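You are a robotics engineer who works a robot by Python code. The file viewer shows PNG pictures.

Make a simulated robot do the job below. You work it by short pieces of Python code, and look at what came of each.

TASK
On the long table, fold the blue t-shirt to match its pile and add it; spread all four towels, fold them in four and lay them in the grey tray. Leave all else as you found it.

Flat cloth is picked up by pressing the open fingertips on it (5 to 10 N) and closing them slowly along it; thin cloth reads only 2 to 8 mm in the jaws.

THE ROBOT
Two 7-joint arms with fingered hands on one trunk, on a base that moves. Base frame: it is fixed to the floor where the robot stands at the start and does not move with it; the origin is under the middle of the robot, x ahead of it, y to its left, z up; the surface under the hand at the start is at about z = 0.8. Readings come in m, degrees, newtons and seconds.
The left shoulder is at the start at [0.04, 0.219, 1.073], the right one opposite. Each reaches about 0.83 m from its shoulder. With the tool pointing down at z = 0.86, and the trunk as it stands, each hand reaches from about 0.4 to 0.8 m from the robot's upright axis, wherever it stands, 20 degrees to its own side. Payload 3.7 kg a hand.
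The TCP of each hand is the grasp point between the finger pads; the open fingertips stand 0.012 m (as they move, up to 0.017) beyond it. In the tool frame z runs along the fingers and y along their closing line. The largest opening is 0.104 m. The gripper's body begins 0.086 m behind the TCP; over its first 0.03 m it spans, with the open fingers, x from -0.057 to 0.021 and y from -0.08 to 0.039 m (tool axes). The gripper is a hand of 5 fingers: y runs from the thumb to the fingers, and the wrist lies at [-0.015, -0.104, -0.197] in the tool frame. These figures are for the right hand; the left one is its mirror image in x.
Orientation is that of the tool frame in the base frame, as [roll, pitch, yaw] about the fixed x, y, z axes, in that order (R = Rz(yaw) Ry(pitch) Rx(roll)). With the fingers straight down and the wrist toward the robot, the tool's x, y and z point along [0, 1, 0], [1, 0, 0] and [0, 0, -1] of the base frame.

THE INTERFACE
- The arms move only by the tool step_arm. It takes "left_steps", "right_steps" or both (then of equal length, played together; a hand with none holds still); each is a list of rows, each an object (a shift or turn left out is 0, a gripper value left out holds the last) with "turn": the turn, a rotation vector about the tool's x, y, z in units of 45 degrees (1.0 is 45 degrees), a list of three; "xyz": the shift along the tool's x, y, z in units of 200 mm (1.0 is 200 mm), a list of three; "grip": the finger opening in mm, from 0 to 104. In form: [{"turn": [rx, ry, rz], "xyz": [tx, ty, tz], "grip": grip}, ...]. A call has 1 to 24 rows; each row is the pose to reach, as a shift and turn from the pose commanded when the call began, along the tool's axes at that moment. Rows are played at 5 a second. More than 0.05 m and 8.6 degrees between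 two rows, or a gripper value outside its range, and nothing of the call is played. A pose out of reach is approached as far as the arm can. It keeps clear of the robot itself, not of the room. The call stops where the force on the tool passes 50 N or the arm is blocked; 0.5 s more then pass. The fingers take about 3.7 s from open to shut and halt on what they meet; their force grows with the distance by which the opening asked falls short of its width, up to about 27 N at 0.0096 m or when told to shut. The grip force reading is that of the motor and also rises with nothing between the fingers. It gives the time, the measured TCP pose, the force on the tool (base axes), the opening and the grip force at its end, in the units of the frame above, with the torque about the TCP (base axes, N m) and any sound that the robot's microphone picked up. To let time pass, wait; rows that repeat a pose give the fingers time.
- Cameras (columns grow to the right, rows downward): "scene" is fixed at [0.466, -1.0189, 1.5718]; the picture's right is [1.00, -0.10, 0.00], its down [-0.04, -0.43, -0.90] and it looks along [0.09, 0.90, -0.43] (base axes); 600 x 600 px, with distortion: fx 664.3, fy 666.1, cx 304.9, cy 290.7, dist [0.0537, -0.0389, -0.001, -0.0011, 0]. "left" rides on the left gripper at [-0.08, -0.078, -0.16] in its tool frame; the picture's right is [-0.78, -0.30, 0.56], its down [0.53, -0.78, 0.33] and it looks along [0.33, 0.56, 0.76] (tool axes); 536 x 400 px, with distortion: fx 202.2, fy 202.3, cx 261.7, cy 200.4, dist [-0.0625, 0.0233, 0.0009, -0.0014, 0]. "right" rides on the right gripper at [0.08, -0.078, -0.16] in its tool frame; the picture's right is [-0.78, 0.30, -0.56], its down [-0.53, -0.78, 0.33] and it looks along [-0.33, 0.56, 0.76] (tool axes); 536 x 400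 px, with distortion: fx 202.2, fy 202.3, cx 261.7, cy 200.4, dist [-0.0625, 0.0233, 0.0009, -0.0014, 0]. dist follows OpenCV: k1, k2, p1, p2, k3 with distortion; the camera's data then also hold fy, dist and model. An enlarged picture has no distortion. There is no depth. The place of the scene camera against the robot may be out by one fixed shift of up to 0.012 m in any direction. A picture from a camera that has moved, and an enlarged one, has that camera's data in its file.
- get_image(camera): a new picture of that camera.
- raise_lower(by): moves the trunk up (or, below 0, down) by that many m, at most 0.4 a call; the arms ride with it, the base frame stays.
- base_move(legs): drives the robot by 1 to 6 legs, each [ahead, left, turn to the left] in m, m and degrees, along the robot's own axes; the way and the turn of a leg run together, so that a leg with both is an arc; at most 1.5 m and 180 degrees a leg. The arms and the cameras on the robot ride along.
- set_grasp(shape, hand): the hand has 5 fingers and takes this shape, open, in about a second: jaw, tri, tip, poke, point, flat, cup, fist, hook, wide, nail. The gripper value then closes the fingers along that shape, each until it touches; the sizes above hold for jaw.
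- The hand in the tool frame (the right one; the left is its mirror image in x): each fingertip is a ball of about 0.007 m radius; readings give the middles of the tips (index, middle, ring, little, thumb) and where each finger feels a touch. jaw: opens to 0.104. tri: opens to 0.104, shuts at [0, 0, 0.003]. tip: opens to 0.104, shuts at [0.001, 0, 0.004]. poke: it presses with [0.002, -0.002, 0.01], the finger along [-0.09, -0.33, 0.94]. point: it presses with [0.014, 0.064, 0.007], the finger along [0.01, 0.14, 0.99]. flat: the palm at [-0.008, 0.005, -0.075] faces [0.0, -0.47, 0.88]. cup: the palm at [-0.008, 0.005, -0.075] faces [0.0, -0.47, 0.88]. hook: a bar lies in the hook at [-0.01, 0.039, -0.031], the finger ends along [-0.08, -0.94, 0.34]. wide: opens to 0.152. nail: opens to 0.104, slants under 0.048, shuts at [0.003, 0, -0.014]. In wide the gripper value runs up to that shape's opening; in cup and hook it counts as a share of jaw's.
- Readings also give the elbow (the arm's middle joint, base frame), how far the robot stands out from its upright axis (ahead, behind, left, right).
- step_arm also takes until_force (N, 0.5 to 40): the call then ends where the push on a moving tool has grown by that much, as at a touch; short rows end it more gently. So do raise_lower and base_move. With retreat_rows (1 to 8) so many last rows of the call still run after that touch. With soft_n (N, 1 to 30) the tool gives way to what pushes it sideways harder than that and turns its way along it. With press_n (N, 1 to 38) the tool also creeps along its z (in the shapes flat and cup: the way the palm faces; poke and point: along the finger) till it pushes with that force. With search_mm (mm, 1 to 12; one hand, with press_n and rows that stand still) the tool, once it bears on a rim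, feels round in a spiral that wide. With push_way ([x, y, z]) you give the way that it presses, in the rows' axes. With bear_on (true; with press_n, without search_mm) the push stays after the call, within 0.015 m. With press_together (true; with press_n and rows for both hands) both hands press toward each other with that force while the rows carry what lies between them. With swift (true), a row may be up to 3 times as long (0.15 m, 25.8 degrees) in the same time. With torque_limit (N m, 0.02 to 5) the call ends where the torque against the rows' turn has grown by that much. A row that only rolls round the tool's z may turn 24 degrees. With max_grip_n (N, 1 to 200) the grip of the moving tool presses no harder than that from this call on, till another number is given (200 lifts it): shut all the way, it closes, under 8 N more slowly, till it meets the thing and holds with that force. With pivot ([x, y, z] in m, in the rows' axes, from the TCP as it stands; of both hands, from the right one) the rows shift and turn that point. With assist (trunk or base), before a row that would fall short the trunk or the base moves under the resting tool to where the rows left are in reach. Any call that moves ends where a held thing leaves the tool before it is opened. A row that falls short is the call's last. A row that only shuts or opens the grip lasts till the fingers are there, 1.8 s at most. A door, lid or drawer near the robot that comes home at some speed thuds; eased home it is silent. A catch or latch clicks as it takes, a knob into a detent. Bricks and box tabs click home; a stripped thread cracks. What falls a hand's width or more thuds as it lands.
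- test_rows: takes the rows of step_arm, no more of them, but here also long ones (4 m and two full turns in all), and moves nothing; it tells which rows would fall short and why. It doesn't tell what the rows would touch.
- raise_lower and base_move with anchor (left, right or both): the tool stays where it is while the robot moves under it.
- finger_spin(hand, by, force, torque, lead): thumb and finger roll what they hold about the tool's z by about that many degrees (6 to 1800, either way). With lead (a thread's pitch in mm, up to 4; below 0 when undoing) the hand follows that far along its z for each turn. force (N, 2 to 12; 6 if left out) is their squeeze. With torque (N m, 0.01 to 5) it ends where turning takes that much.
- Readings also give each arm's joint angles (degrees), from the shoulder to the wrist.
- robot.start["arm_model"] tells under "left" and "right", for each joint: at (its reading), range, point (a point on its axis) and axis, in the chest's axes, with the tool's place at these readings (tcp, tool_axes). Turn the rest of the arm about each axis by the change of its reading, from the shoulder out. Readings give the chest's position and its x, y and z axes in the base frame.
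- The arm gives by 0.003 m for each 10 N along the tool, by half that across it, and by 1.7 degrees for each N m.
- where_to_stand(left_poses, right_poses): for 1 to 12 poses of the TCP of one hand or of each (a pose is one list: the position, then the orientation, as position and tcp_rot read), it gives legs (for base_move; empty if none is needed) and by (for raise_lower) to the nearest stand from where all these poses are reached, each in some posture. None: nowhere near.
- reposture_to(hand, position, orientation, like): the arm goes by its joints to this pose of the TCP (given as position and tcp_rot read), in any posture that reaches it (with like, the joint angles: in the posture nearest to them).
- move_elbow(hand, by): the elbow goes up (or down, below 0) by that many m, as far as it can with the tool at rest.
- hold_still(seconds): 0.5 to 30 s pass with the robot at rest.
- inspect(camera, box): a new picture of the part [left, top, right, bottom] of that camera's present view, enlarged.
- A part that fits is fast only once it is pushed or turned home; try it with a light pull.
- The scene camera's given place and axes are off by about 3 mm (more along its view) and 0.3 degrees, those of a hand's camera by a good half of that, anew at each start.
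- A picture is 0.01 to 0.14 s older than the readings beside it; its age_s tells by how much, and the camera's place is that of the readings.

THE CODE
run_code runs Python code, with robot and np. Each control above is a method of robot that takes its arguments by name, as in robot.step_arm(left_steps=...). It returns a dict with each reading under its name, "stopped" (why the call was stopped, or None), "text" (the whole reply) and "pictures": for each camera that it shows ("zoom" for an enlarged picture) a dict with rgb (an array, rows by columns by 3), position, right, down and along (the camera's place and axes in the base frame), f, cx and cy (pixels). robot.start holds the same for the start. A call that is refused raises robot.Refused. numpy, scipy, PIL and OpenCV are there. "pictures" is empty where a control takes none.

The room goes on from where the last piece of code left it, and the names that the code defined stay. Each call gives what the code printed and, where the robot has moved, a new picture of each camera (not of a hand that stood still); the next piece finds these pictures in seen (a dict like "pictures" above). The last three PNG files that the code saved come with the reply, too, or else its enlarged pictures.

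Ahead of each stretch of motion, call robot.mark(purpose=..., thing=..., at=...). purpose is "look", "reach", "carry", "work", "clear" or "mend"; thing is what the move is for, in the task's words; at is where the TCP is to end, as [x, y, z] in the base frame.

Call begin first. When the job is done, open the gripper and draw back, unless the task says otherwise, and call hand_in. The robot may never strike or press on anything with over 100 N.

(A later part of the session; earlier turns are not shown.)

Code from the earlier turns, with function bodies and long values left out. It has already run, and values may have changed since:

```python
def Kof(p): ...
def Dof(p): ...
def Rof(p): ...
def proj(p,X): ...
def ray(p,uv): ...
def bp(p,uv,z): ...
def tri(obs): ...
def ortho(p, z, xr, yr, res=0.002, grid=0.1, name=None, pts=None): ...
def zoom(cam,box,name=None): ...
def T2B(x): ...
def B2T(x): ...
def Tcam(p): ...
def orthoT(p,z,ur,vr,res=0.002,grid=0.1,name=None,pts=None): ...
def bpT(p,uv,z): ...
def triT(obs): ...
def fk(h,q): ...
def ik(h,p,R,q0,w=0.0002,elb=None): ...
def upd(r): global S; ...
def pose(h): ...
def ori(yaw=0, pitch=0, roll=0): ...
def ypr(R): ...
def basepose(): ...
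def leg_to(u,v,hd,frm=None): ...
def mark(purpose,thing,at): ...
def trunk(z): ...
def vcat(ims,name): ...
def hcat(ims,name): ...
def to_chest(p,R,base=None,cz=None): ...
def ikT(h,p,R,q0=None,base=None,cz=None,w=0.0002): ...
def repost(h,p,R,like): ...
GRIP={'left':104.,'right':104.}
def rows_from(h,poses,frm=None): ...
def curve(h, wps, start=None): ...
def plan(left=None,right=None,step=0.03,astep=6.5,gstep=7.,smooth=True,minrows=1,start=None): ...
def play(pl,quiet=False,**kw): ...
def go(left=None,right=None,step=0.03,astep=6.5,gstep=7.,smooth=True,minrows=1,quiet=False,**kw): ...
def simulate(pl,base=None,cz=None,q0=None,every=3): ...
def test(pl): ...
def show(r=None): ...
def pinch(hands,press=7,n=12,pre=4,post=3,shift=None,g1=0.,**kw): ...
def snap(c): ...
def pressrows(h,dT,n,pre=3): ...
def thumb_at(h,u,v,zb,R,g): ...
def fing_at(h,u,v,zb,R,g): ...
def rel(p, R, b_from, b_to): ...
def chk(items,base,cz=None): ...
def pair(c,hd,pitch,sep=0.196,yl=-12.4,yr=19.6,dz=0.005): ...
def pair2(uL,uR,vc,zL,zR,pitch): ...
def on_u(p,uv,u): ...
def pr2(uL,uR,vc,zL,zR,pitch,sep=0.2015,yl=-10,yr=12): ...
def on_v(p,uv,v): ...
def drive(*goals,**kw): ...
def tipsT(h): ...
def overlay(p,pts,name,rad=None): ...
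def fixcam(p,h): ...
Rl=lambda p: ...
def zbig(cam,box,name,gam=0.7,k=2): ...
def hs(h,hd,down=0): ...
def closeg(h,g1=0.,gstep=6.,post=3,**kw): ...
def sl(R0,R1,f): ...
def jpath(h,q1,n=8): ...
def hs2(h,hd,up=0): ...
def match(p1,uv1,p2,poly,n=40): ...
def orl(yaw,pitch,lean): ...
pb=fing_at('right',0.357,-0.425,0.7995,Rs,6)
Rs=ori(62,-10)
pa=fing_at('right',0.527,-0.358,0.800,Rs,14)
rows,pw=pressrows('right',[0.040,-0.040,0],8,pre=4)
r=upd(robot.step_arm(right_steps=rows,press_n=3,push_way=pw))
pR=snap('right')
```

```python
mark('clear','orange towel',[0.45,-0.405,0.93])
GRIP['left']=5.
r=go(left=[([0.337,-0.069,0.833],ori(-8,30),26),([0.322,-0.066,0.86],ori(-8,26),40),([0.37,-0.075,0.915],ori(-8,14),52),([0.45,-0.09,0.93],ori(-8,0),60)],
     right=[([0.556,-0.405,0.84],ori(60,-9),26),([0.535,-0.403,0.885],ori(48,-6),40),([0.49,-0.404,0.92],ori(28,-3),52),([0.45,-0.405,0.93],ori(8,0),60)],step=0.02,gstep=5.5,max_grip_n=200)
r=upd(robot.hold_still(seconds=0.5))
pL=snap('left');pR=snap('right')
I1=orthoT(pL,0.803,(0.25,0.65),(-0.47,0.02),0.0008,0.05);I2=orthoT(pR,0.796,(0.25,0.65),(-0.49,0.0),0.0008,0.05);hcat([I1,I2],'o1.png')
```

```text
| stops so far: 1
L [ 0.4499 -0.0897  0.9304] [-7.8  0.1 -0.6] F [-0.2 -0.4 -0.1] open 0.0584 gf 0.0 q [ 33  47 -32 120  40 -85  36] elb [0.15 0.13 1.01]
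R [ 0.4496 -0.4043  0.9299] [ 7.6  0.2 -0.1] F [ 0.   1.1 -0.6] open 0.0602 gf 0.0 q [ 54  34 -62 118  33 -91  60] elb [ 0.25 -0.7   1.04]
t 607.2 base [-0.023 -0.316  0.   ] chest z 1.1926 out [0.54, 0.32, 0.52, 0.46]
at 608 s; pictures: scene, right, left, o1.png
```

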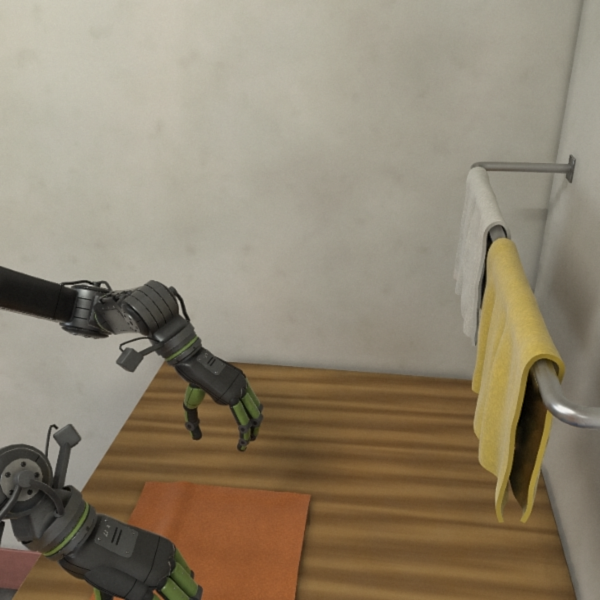

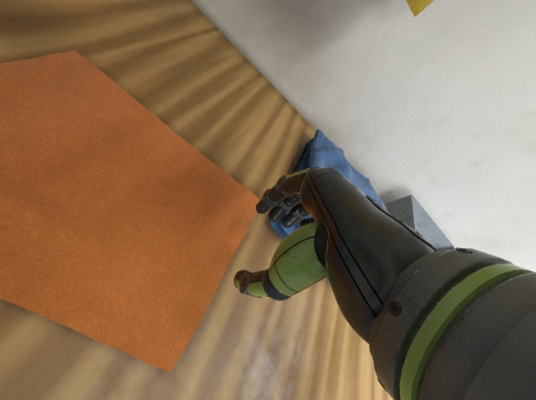

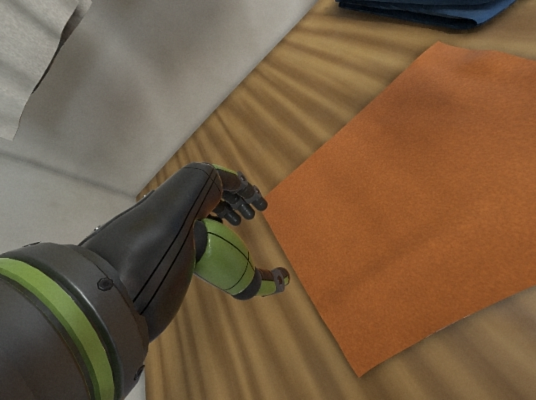

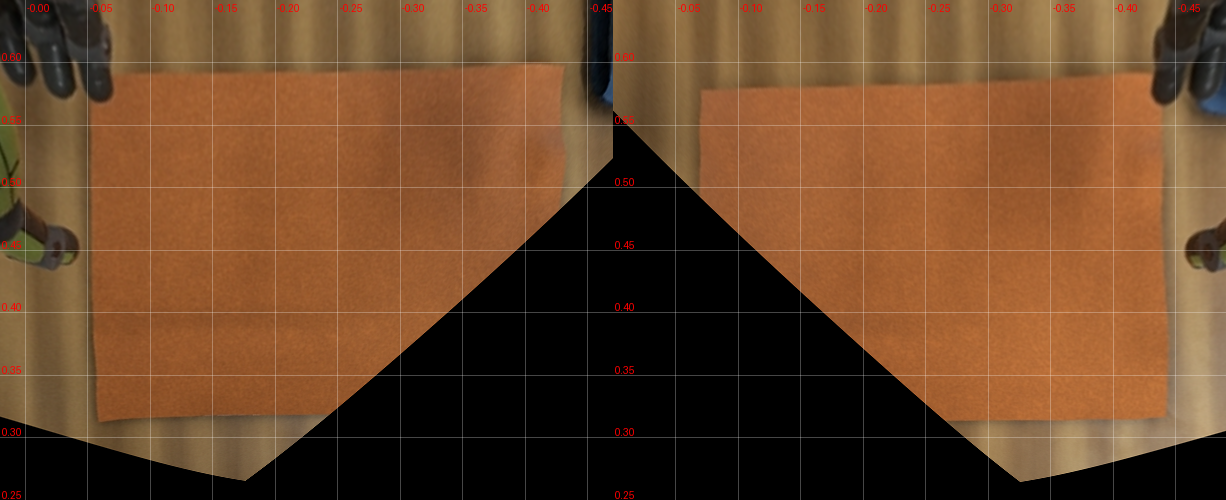

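```python
mark('reach','orange towel',[0.457,-0.406,0.809])
go(left=[([0.455,-0.089,0.85],ori(-2,0),58),([0.455,-0.089,0.819],ori(-1,0),58)],right=[([0.457,-0.406,0.845],ori(2,0),58),([0.457,-0.406,0.812],ori(1,0),58)],step=0.02,quiet=True)
mark('work','orange towel',[0.44,-0.406,0.825])
r=pinch(['left','right'],press=7,n=11,pre=4,post=3,max_grip_n=14)
zoom('right',[100,100,380,380],'z0.png');zoom('left',[150,100,430,380],'z1.png')
```

```text
| left_mean force: [0.94, -0.45, 5.99]
  | right_mean force: [1.37, 0.83, 6.09]
  | stops so far: 1
L [ 0.4567 -0.0891  0.8118] [-1.1  0.5 -0.2] F [ 1.6 -0.   6.8] open 0.0164 gf 14.0 q [ 22  42 -38 110  22 -71  42] elb [0.12 0.11 0.98]
R [ 0.4576 -0.4065  0.8049] [1.2 0.1 0. ] F [1.7 1.5 6.1] open 0.015 gf 13.9 q [ 43  32 -68 106  17 -78  67] elb [ 0.22 -0.68  1.  ]
t 615.2 base [-0.023 -0.316  0.   ] chest z 1.1937 out [0.54, 0.32, 0.5, 0.44]
at 615 s; pictures: scene, right, left, z0.png, z1.png
```

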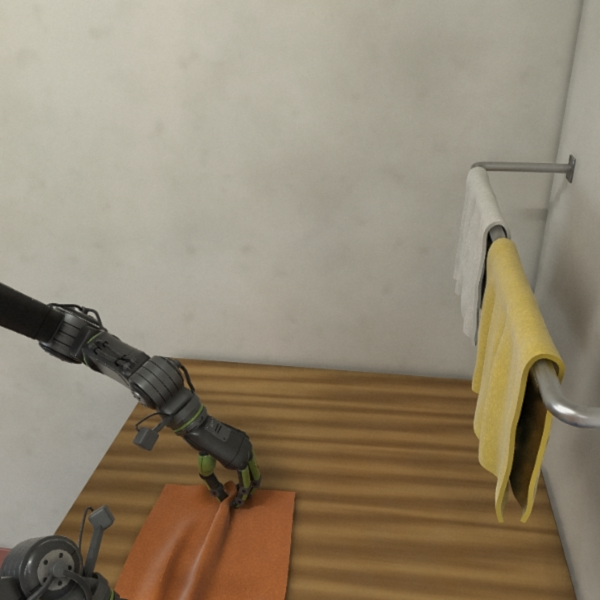

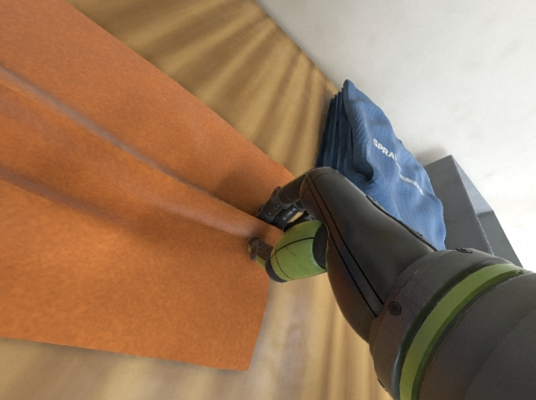

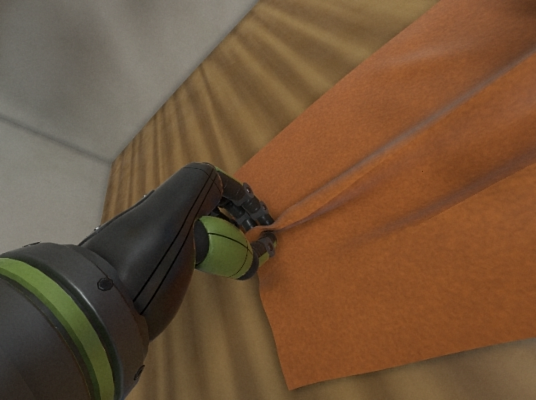

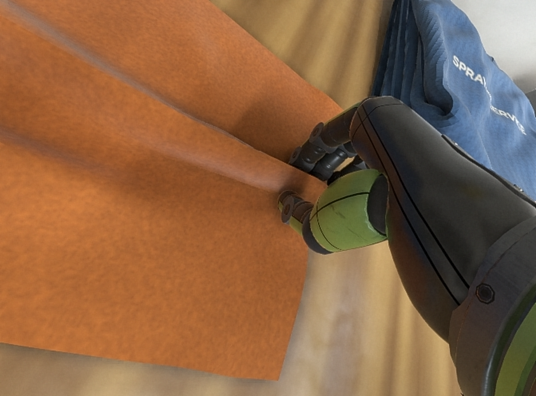

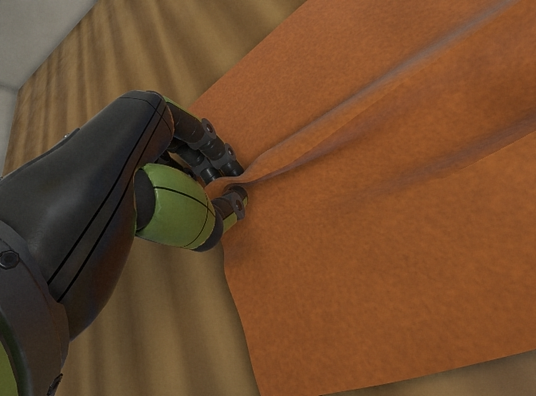

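```python
r=go(left=[([0.475,-0.08,0.885],ori(-1,8),None),([0.545,-0.06,0.955],ori(-2,28),None)],right=[([0.476,-0.398,0.878],ori(1,8),None),([0.546,-0.379,0.948],ori(2,28),None)],step=0.02)
zS=zbig('scene',[160,400,360,600],'z.png',0.8,1.2)
```

```text
| stops so far: 1
L [ 0.5442 -0.0598  0.9492] [-2.2 27.4  0.2] F [-0.2 -0.6 -0.2] open 0.0126 gf 13.9 q [ 26  45 -29 114  14 -57  42] elb [0.13 0.12 0.99]
R [ 0.5454 -0.3781  0.9436] [ 2.1 27.6 -0.1] F [-0.2  0.8 -0.6] open 0.0119 gf 14.2 q [ 51  28 -67 109  -1 -77  69] elb [ 0.25 -0.67  1.02]
t 617.8 base [-0.023 -0.316  0.   ] chest z 1.1926 out [0.61, 0.32, 0.52, 0.42]
at 618 s; pictures: scene, right, left, z.png
```

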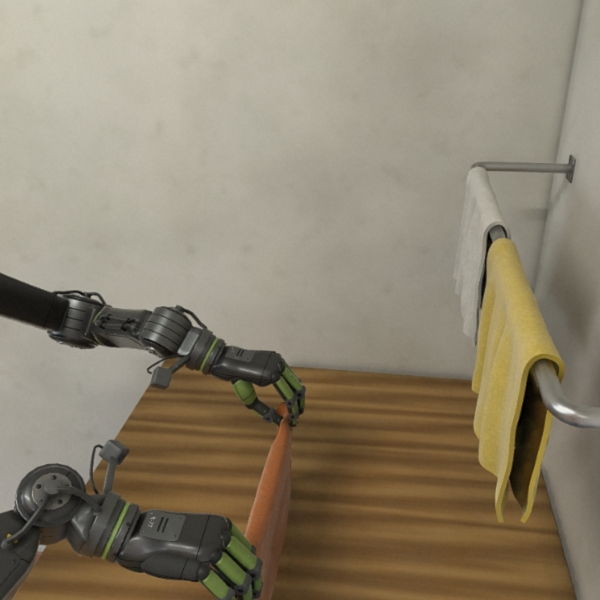

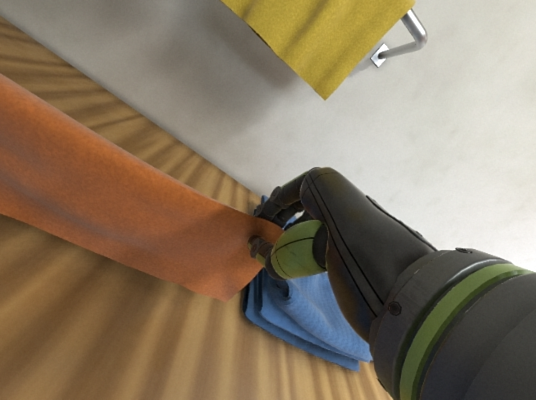

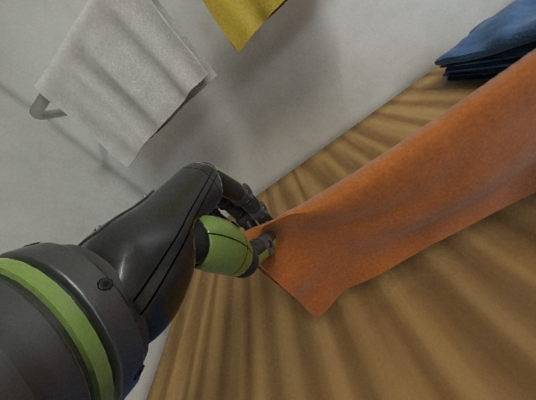

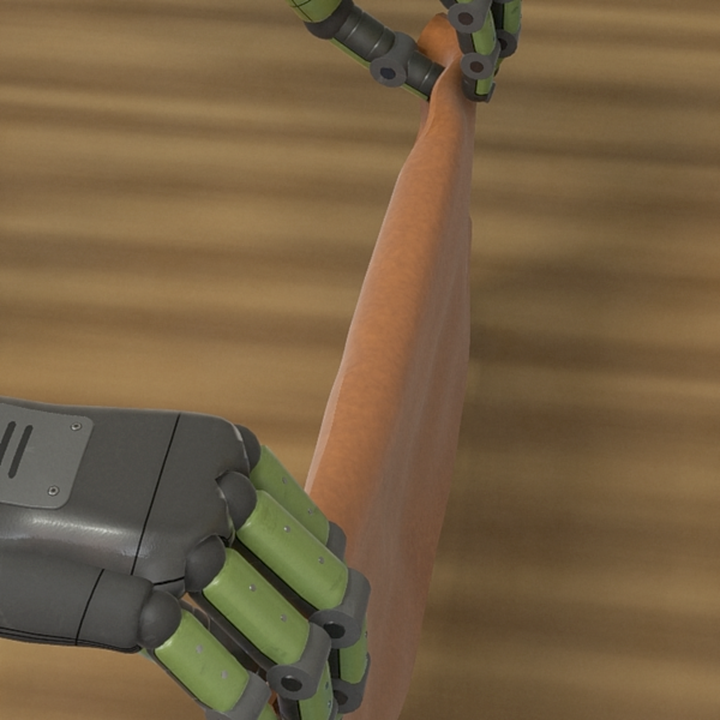

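```python
Lw=[(0.535,0.922,31),(0.505,0.887,35),(0.47,0.851,39),(0.44,0.829,42)]
r=go(left=[([u,-0.06,z],ori(-2,p),None) for u,z,p in Lw],right=[([u+0.001,-0.379,z-0.006],ori(2,p),None) for u,z,p in Lw],step=0.016)
mark('clear','orange towel',[0.385,-0.379,0.86])
GRIP['left']=12.;GRIP['right']=12.
Lw=[(0.436,0.835,42,32),(0.41,0.843,40,40),(0.385,0.865,34,42)]
r=go(left=[([u,-0.06,z],ori(-2,p),g) for u,z,p,g in Lw],right=[([u,-0.379,z-0.006],ori(2,p),g) for u,z,p,g in Lw],step=0.012,gstep=5,max_grip_n=200)
```

```text
| stops so far: 1
L [ 0.4396 -0.0608  0.829 ] [-2.  42.1  0. ] F [-0.2 -1.  -0.1] open 0.0126 gf 14.2 q [-17  30 -12 115 -35 -22  61] elb [-0.05  0.06  0.92]
R [ 0.4409 -0.3798  0.8221] [ 2.2 42.1 -0.1] F [-0.3  0.9 -0.4] open 0.0112 gf 14.3 q [ 28  32 -80 110 -48 -74  93] elb [ 0.15 -0.68  0.95]
t 623.0 base [-0.023 -0.316  0.   ] chest z 1.1918 out [0.49, 0.32, 0.45, 0.43]
  | stops so far: 1
L [ 0.3852 -0.0599  0.8652] [-1.7 34.2 -0.2] F [-0.3 -0.5 -0.2] open 0.0413 gf 0.1 q [-23  43 -12 132 -22 -39  59] elb [-0.06  0.12  0.97]
R [ 0.3861 -0.3787  0.8595] [ 1.8 34.  -0. ] F [-0.3  0.5 -0.4] open 0.0413 gf 0.0 q [ 27  33 -79 126 -38 -84  81] elb [ 0.15 -0.69  0.95]
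t 625.7 base [-0.023 -0.316  0.   ] chest z 1.1932 out [0.45, 0.32, 0.51, 0.44]
at 626 s; pictures: scene, right, left
```

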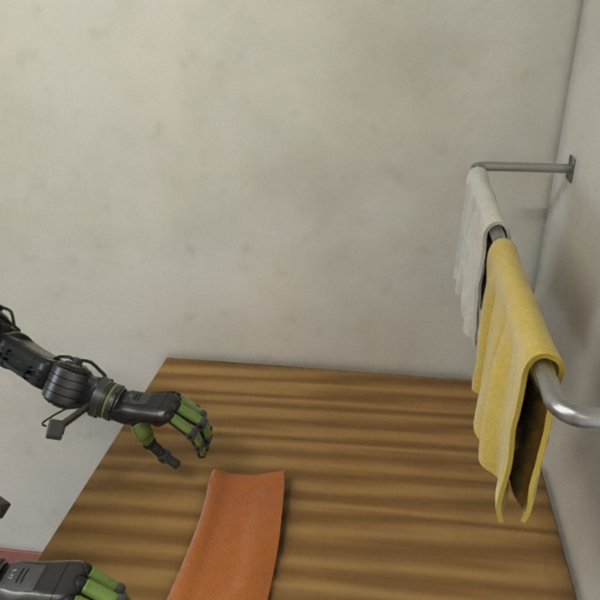

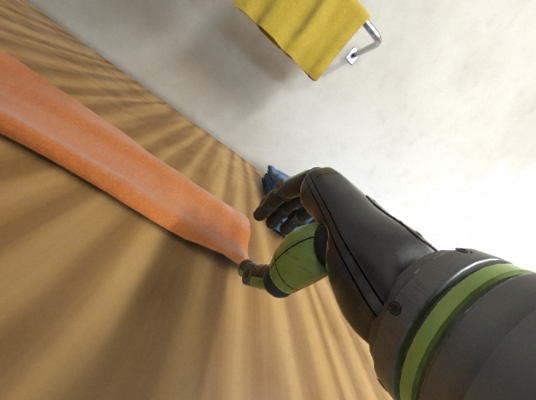

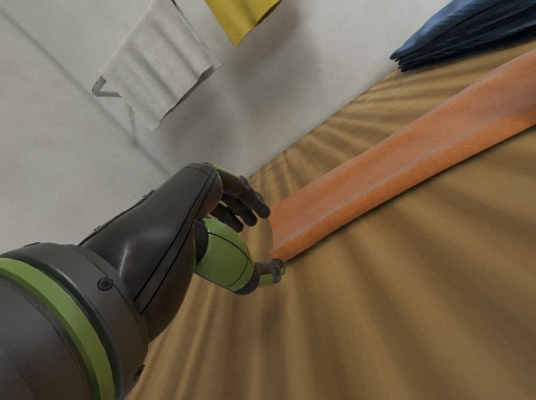

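```python
mark('reach','orange towel',[0.485,-0.24,0.95])
pl=plan(left=[([0.41,-0.03,0.92],ori(-14,22),42),([0.47,0.03,0.94],ori(-38,14),42)],
        right=[([0.42,-0.345,0.92],ori(35,15),55),([0.48,-0.27,0.96],ori(70,0),76)])
r=play(pl)
pL=snap('left');pR=snap('right')
I1=orthoT(pL,0.808,(0.35,0.65),(-0.47,0.03),0.0008,0.05);I2=orthoT(pR,0.802,(0.35,0.65),(-0.47,0.03),0.0008,0.05);hcat([I1,I2],'o1.png')
zbig('left',[290,120,450,280],'z.png',0.7,1.6)
```

```text
| stops so far: 1
L [0.4714 0.0306 0.9395] [-38.3  13.6   0. ] F [ 0.2 -0.6  0.3] open 0.0413 gf 0.1 q [ 28  73 -30 100  97 -44 -29] elb [0.08 0.21 1.11]
R [ 0.4813 -0.2694  0.9593] [70.   0.1  0. ] F [0.7 0.5 1.2] open 0.0745 gf 0.1 q [ 78  22 -79  88  82 -59  -6] elb [ 0.31 -0.63  1.13]
t 628.7 base [-0.023 -0.316  0.   ] chest z 1.1927 out [0.57, 0.32, 0.59, 0.38]
at 629 s; pictures: scene, right, left, o1.png, z.png
```

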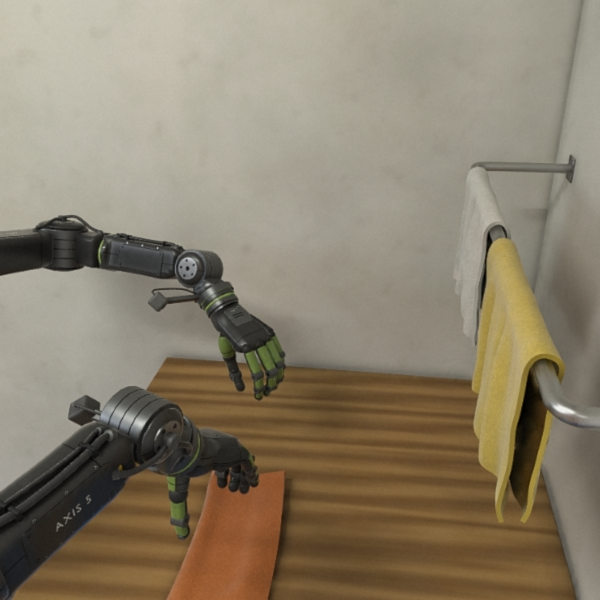

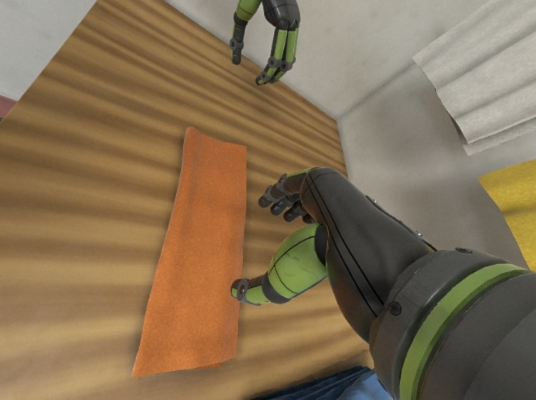

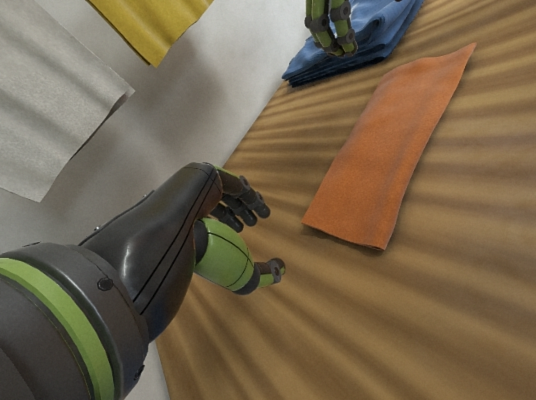

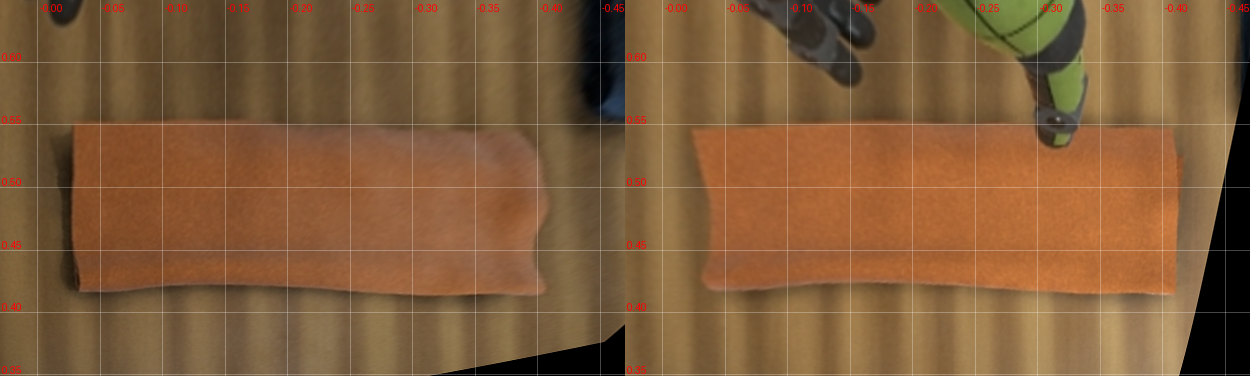

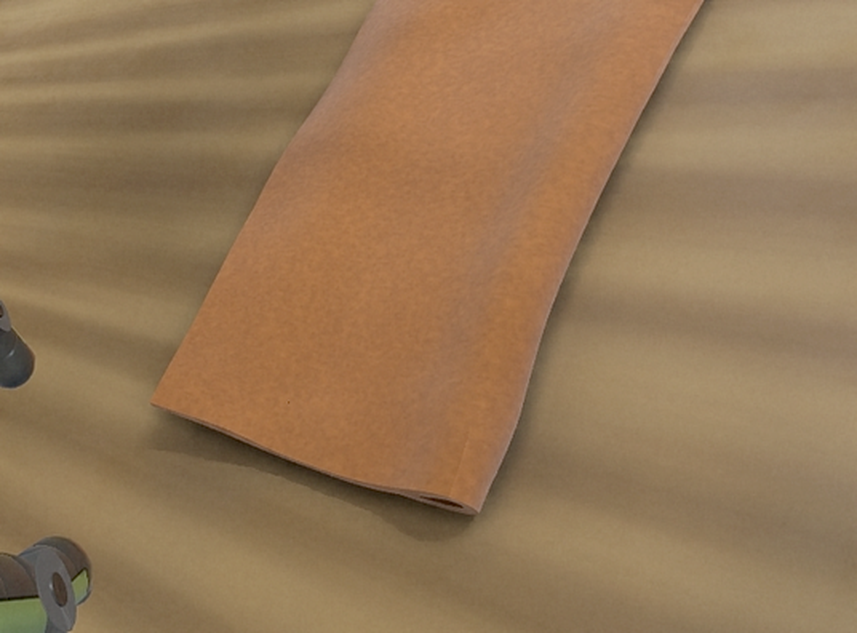

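```python
zbig('scene',[200,460,330,600],'z.png',0.6,1.4);zbig('right',[170,310,260,390],'z2.png',0.6,1.5);zbig('left',[350,25,490,125],'z3.png',0.6,1.5)
```

```text
at 629 s; pictures: z.png, z2.png, z3.png
```

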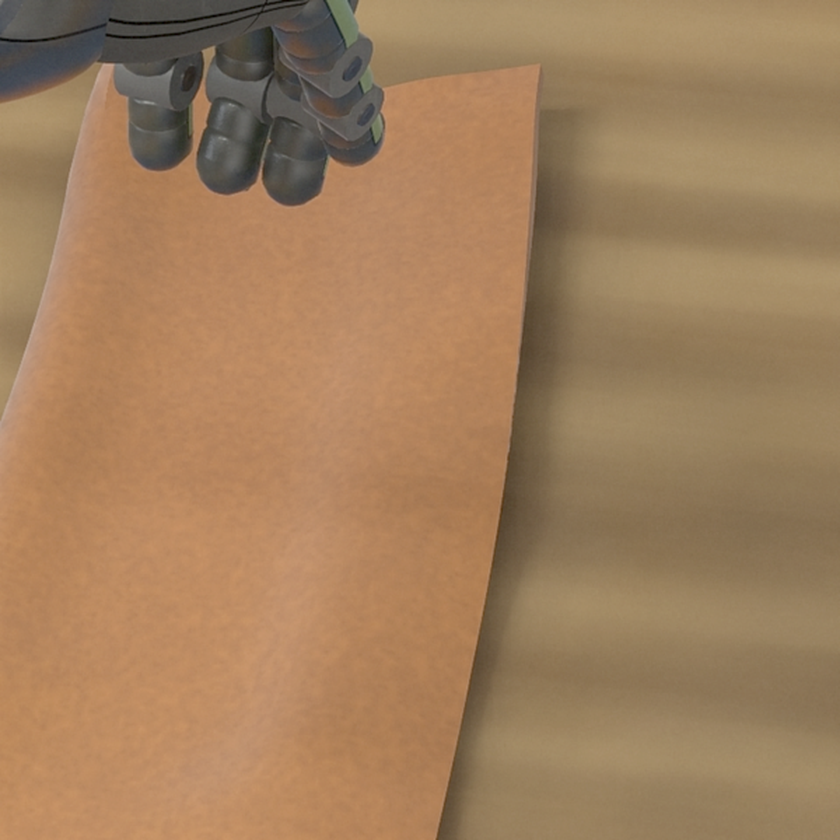

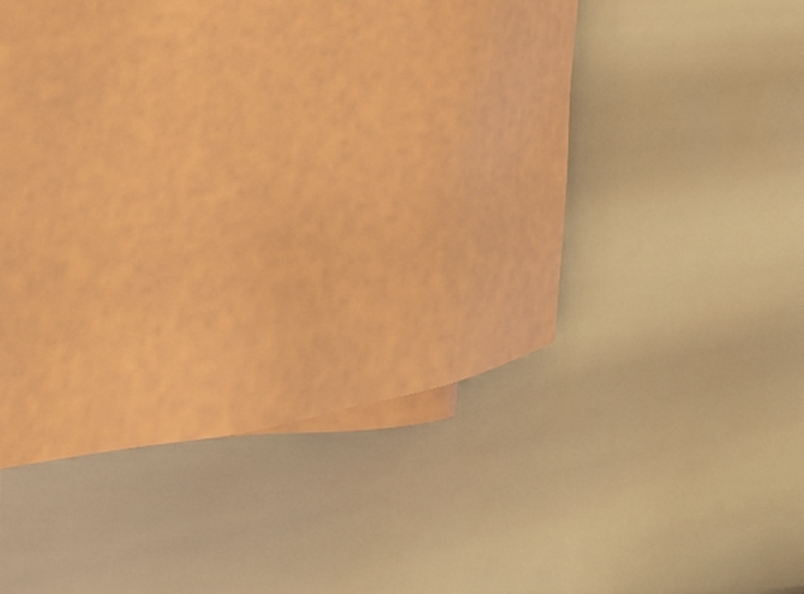

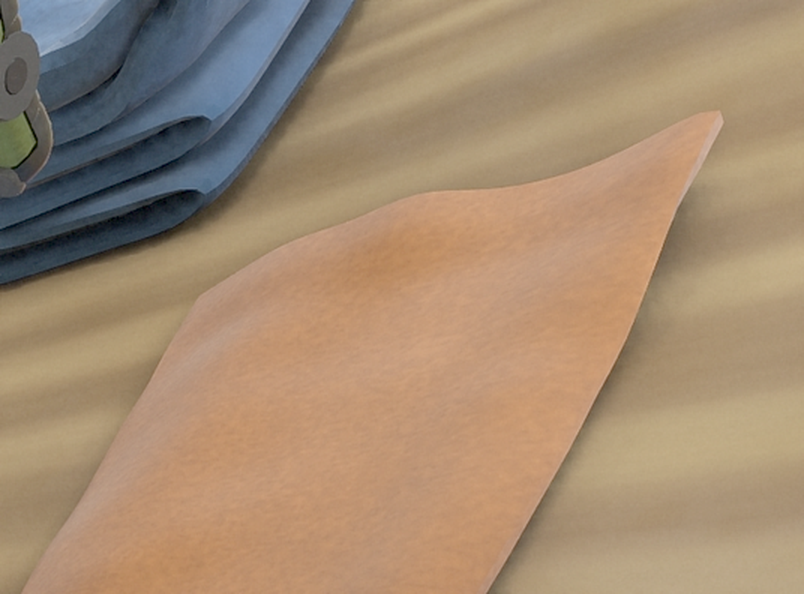

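```python
mark('reach','orange towel',[0.485,-0.208,0.812])
go(right=[([0.485,-0.214,0.87],ori(87,0),82),([0.485,-0.208,0.817],ori(90,0),82)],quiet=True,step=0.022)
mark('work','orange towel',[0.487,-0.22,1.03])
r=pinch(['right'],press=7,n=15,pre=4,post=3,max_grip_n=12)
zoom('right',[100,100,380,380],'z0.png')
r=go(right=[([0.485,-0.208,0.90],ori(90,0),None),([0.49,-0.215,1.04],ori(75,0),None)],step=0.02)
pL=snap('left');zS=zbig('scene',[130,380,330,590],'z.png',0.7,1.3);zL=zbig('left',[230,0,460,230],'z2.png',0.7,1.3)
```

```text
| left_mean force: [-0.14, -0.17, -0.16]
  | right_mean force: [1.37, 0.84, 5.64]
  | stops so far: 1
L [0.4706 0.0307 0.9389] [-38.1  13.5   0. ] F [ 0.  -0.1 -0.1] open 0.0413 gf 0.0 q [ 28  73 -31 100  97 -44 -29] elb [0.08 0.21 1.11]
R [ 0.4837 -0.2073  0.8084] [90.1  0.2  0.3] F [1.1 1.4 7.1] open 0.0182 gf 11.7 q [ 63   3 -78  55  90 -55 -49] elb [ 0.3  -0.53  1.05]
t 638.6 base [-0.023 -0.316  0.   ] chest z 1.1926 out [0.58, 0.32, 0.59, 0.29]
  | stops so far: 1
L [0.4707 0.0304 0.94  ] [-38.1  13.6   0. ] F [ 0.   0.  -0.6] open 0.0413 gf 0.1 q [ 28  73 -31 100  97 -44 -29] elb [0.08 0.21 1.11]
R [ 0.4887 -0.2156  1.0362] [74.9 -0.5 -0.1] F [0.9 0.7 0.3] open 0.0175 gf 11.9 q [ 85  10 -74  77  88 -67 -11] elb [ 0.33 -0.57  1.17]
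t 641.5 base [-0.023 -0.316  0.   ] chest z 1.1931 out [0.58, 0.32, 0.59, 0.33]
at 642 s; pictures: scene, right, z0.png, z.png, z2.png
```

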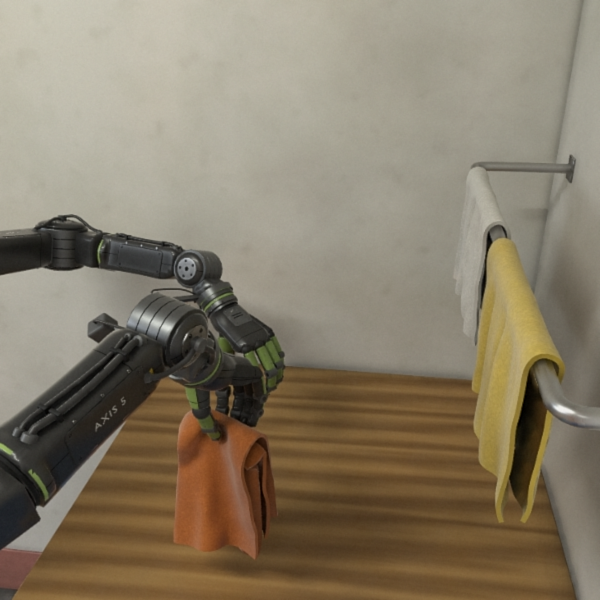

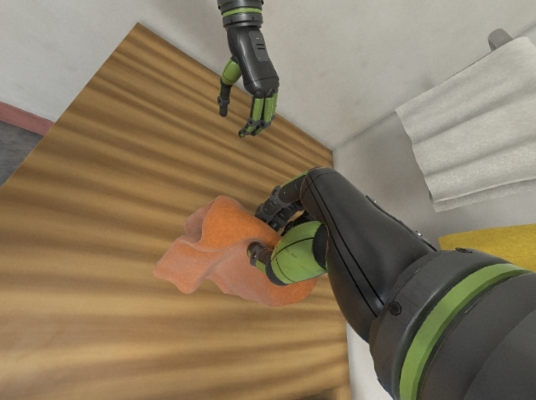

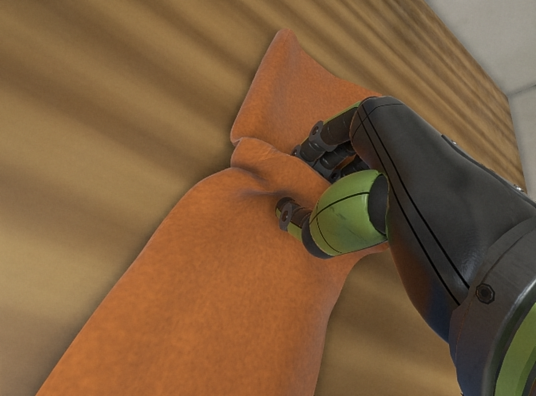

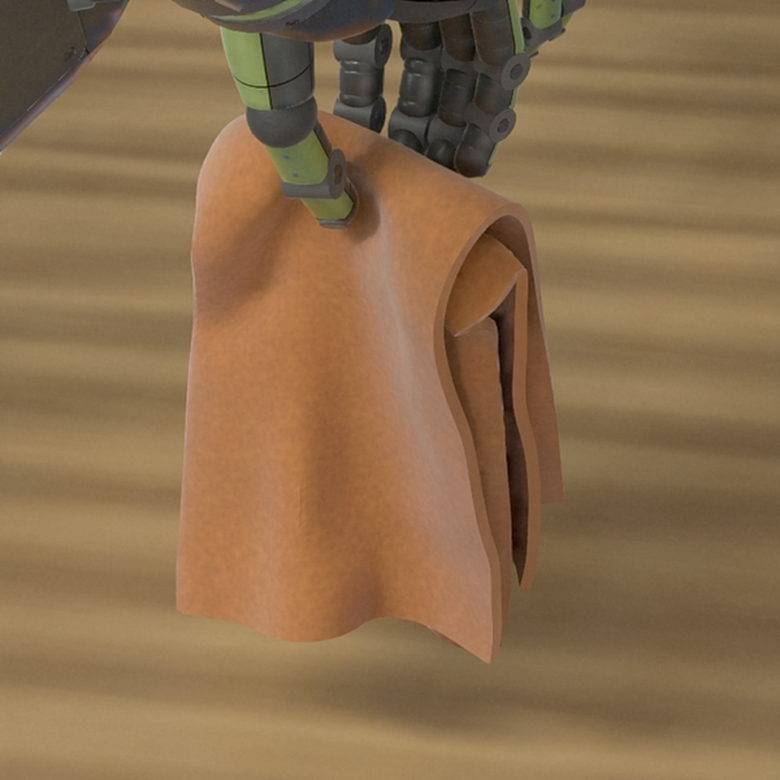

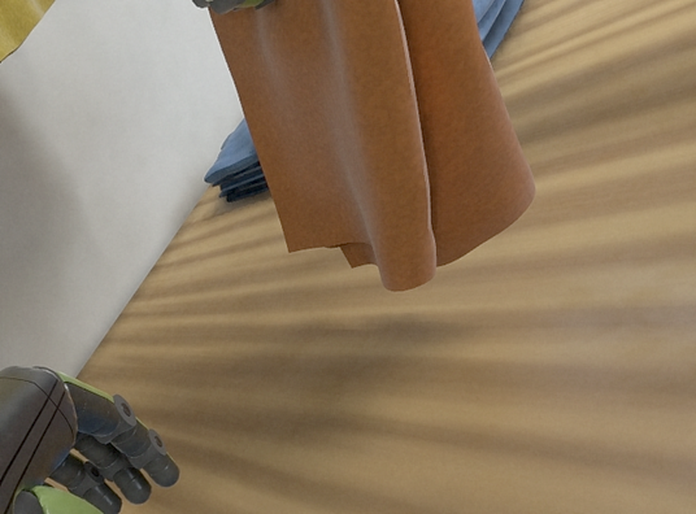

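```python
mark('carry','orange towel',[0.692,-0.951,0.862])
pl=plan(right=[([0.515,-0.38,1.10],ori(38,14),None),([0.565,-0.575,1.12],ori(0,30),None)],step=0.03,astep=6)
r=play(pl,quiet=True)
r=drive((0.072,-0.60,0))
pR=snap('right');orthoT(pR,0.955,(0.55,0.85),(-1.0,-0.7),0.0006,0.05,'o1.png');zbig('right',[110,190,320,350],'z.png',0.7,1.5)
```

```text
| stops so far: 1
L [ 0.5673 -0.2516  0.9397] [-38.   13.5   0.1] F [-0.4 -0.2 -0.3] open 0.0413 gf 0.1 q [ 27  73 -31 100  97 -44 -30] elb [ 0.17 -0.08  1.11]
R [ 0.6626 -0.8558  1.1183] [ 0.2 30.   0.1] F [ 0.   0.3 -0.8] open 0.0136 gf 12.4 q [ 76  61 -64 115  35 -64  59] elb [ 0.28 -1.08  1.16]
t 648.4 base [ 0.074 -0.594  0.3  ] chest z 1.1953 out [0.62, 0.32, 0.59, 0.56]
at 649 s; pictures: scene, right, left, o1.png, z.png
```

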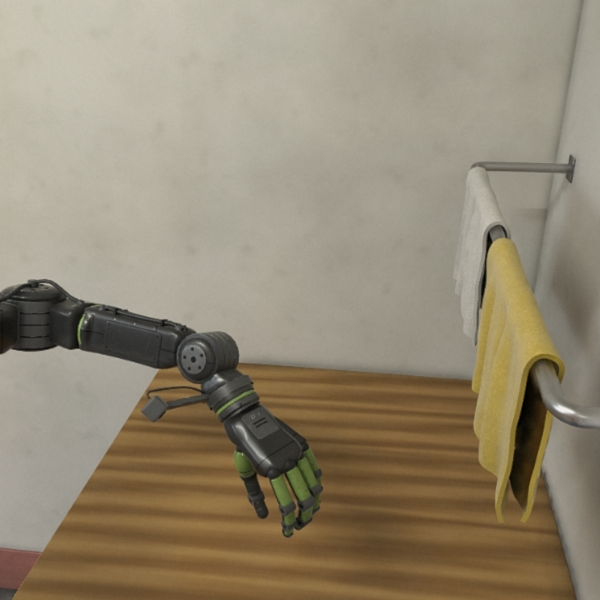

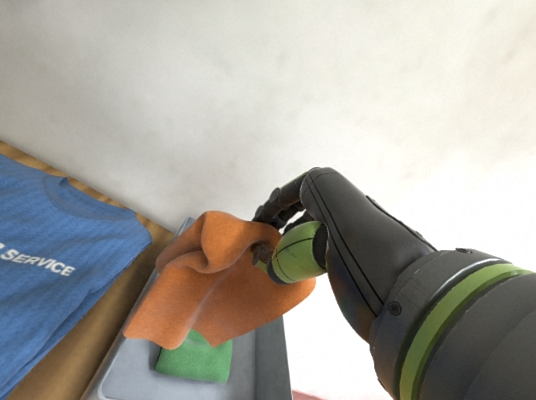

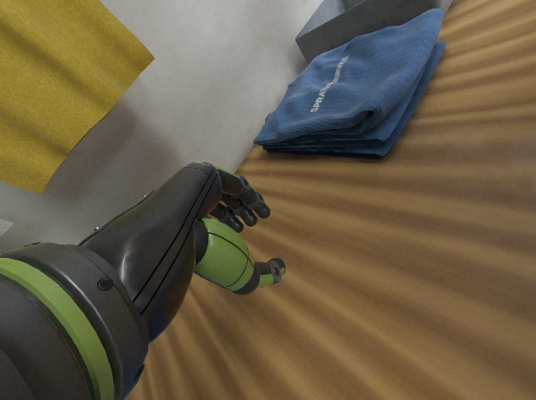

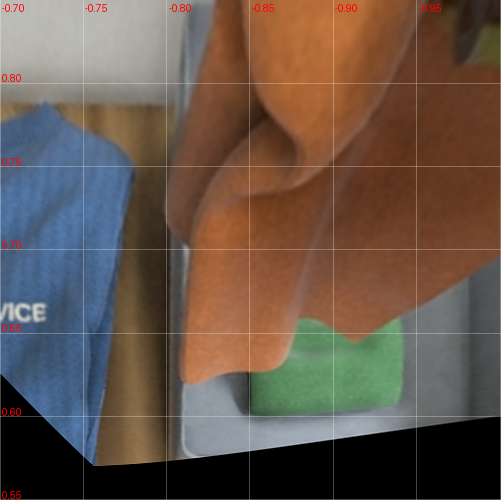

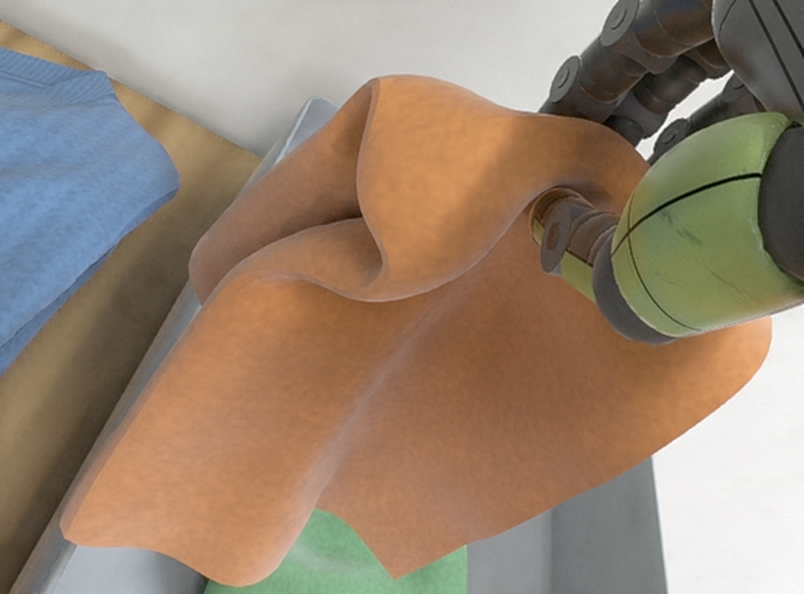

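```python
v0=-0.947
r=go(right=[([0.79,-0.935,1.09],ori(0,37),None),([0.853,v0,1.01],ori(0,40),None)],step=0.03,quiet=True)
zbig('right',[110,190,320,390],'z0.png',0.7,1.2)
W=[(0.848,0.99,40),(0.815,0.985,39),(0.777,0.975,37),(0.735,0.946,32)]
r=go(right=[([u,v0,z],ori(0,p),None) for u,z,p in W],step=0.014)
zbig('right',[110,130,350,370],'z.png',0.7,1.5)
```

```text
| stops so far: 1
L [ 0.567  -0.2514  0.9398] [-38.   13.5   0.1] F [-0.3 -0.3  0. ] open 0.0413 gf 0.0 q [ 27  73 -31 100  97 -44 -30] elb [ 0.17 -0.08  1.11]
R [ 0.7348 -0.947   0.9462] [ 0.1 31.9  0. ] F [-0.1  0.4 -0.4] open 0.0126 gf 11.8 q [ 49  57 -56  88  17 -30  57] elb [ 0.27 -1.07  1.08]
t 655.8 base [ 0.074 -0.594  0.3  ] chest z 1.1957 out [0.69, 0.32, 0.59, 0.55]
at 656 s; pictures: scene, right, z0.png, z.png
```

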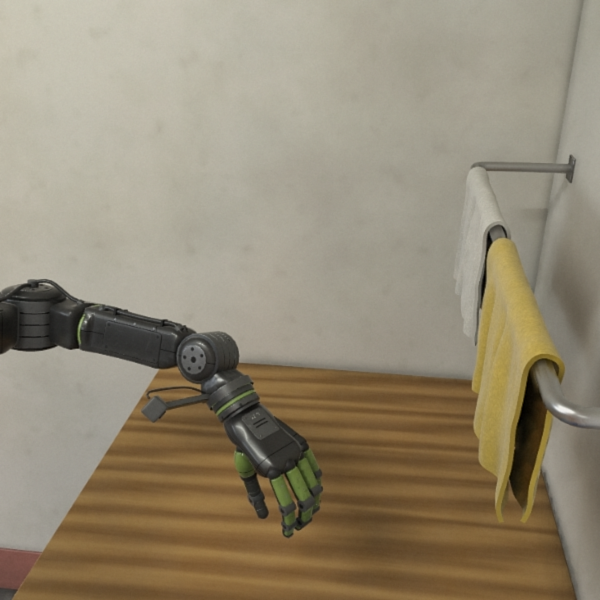

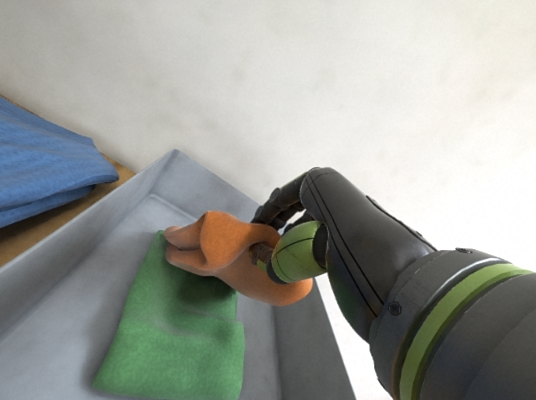

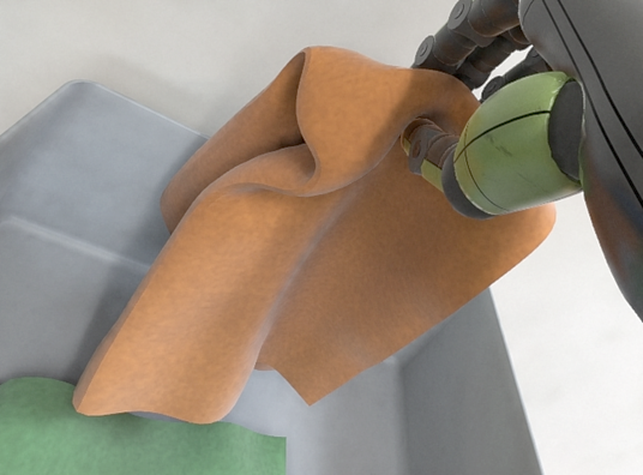

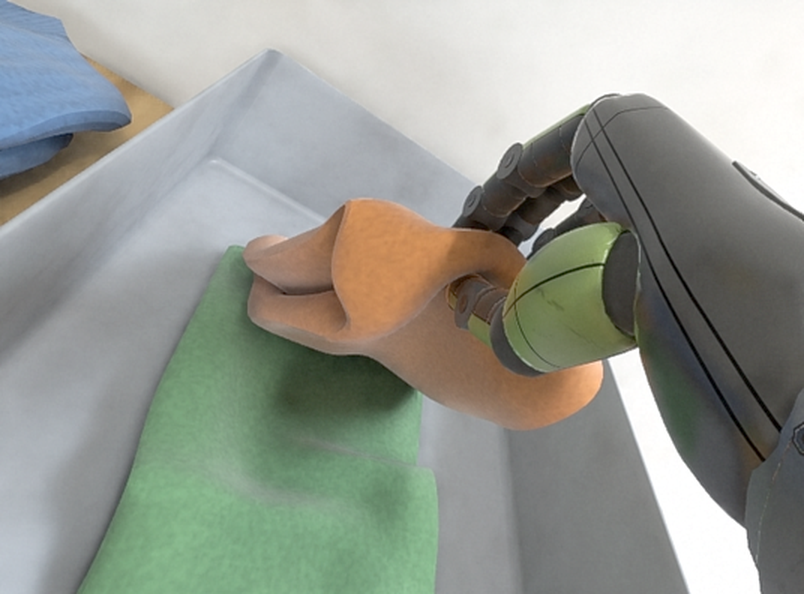

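```python
W=[(0.708,0.908,27),(0.695,0.878,22),(0.69,0.862,20)]
r=go(right=[([u,-0.944,z],ori(0,p),None) for u,z,p in W],step=0.012)
pR=snap('right');zbig('right',[120,100,360,350],'z.png',0.7,1.5);orthoT(pR,0.845,(0.62,0.92),(-1.1,-0.8),0.0006,0.05,'o1.png')
```

```text
| stops so far: 1
L [ 0.567  -0.2513  0.9397] [-38.   13.5   0. ] F [-0.4 -0.2 -0.3] open 0.0413 gf 0.2 q [ 27  73 -31 100  97 -44 -30] elb [ 0.17 -0.08  1.11]
R [ 0.69   -0.9448  0.8622] [ 0.2 20.2 -0.1] F [-0.3  0.8  0.1] open 0.0105 gf 12.3 q [ 46  57 -61  88  24 -33  54] elb [ 0.26 -1.07  1.07]
t 659.1 base [ 0.074 -0.594  0.3  ] chest z 1.1957 out [0.66, 0.32, 0.59, 0.55]
at 659 s; pictures: scene, right, z.png, o1.png
```

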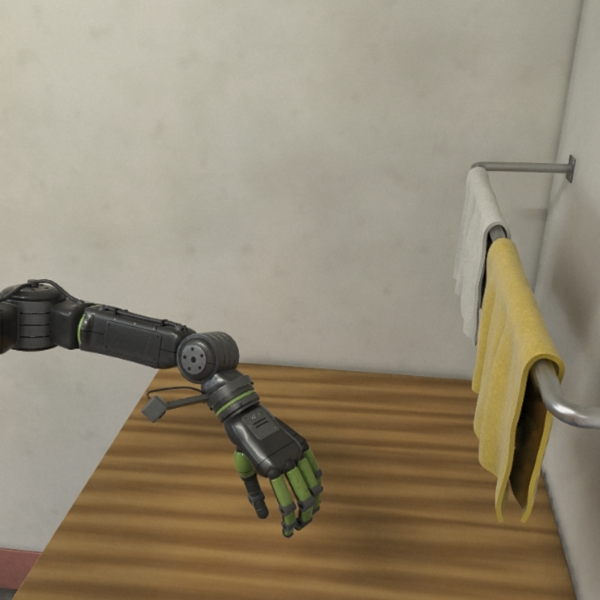

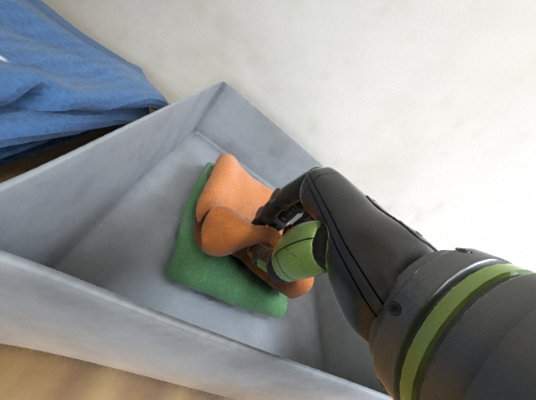

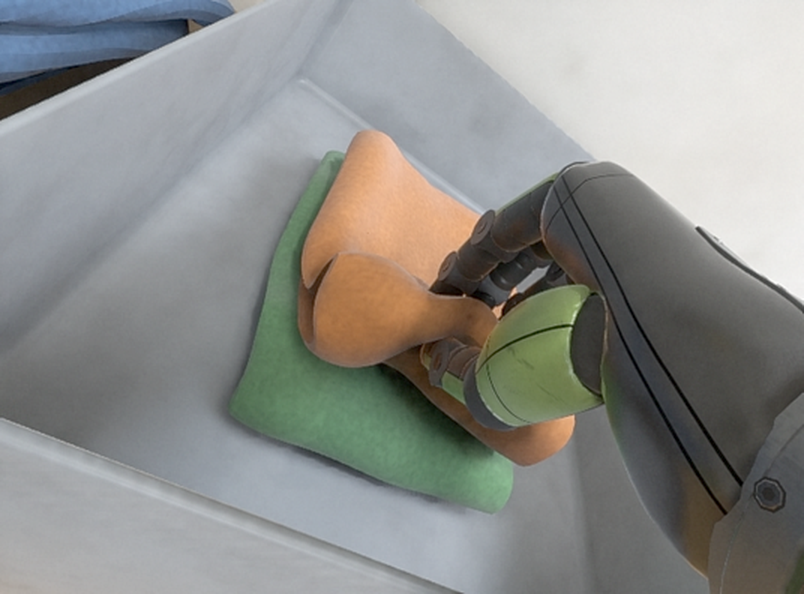

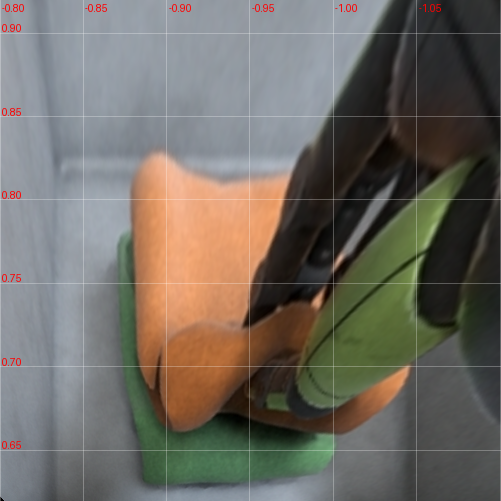

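```python
mark('clear','orange towel',[0.68,-0.944,0.92])
GRIP['right']=10.
r=go(right=[([0.684,-0.944,0.862],ori(0,12),36),([0.676,-0.944,0.872],ori(0,2),54)],step=0.01,gstep=5.5,max_grip_n=200)
zbig('right',[120,100,360,350],'z0.png',0.7,1.2)
r=go(right=[([0.676,-0.95,0.92],ori(0,2),54),([0.662,-0.98,0.96],ori(2,7),54),([0.635,-1.005,0.975],ori(5,10),54)])
pR=snap('right');z=zbig('right',[120,130,280,290],'z.png',0.8,1.6);orthoT(pR,0.84,(0.6,0.9),(-1.1,-0.8),0.0006,0.05,'o1.png')
```

```text
| stops so far: 1
L [ 0.567  -0.2513  0.9398] [-38.   13.5   0. ] F [-0.2 -0.1 -0.3] open 0.0413 gf 0.1 q [ 27  73 -31 100  97 -44 -29] elb [ 0.17 -0.08  1.11]
R [ 0.676  -0.9441  0.8716] [-0.4  1.9  0.2] F [ 0.5  1.5 -0.8] open 0.0522 gf 0.0 q [ 61  56 -70  82  54 -49  34] elb [ 0.29 -1.07  1.1 ]
t 661.1 base [ 0.074 -0.594  0.3  ] chest z 1.1945 out [0.67, 0.32, 0.59, 0.54]
  | stops so far: 1
L [ 0.5665 -0.2518  0.9402] [-38.   13.5   0.1] F [-0.1 -0.4 -0.4] open 0.0413 gf 0.1 q [ 27  73 -31 100  97 -44 -30] elb [ 0.17 -0.08  1.11]
R [ 0.6359 -1.0056  0.9751] [ 5.4 10.1 -0.1] F [-0.1  1.1 -0.4] open 0.0522 gf 0.1 q [ 62  74 -63  95  67 -45  21] elb [ 0.22 -1.11  1.15]
t 662.6 base [ 0.074 -0.594  0.3  ] chest z 1.1943 out [0.62, 0.32, 0.59, 0.58]
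at 663 s; pictures: scene, right, z0.png, z.png, o1.png
```

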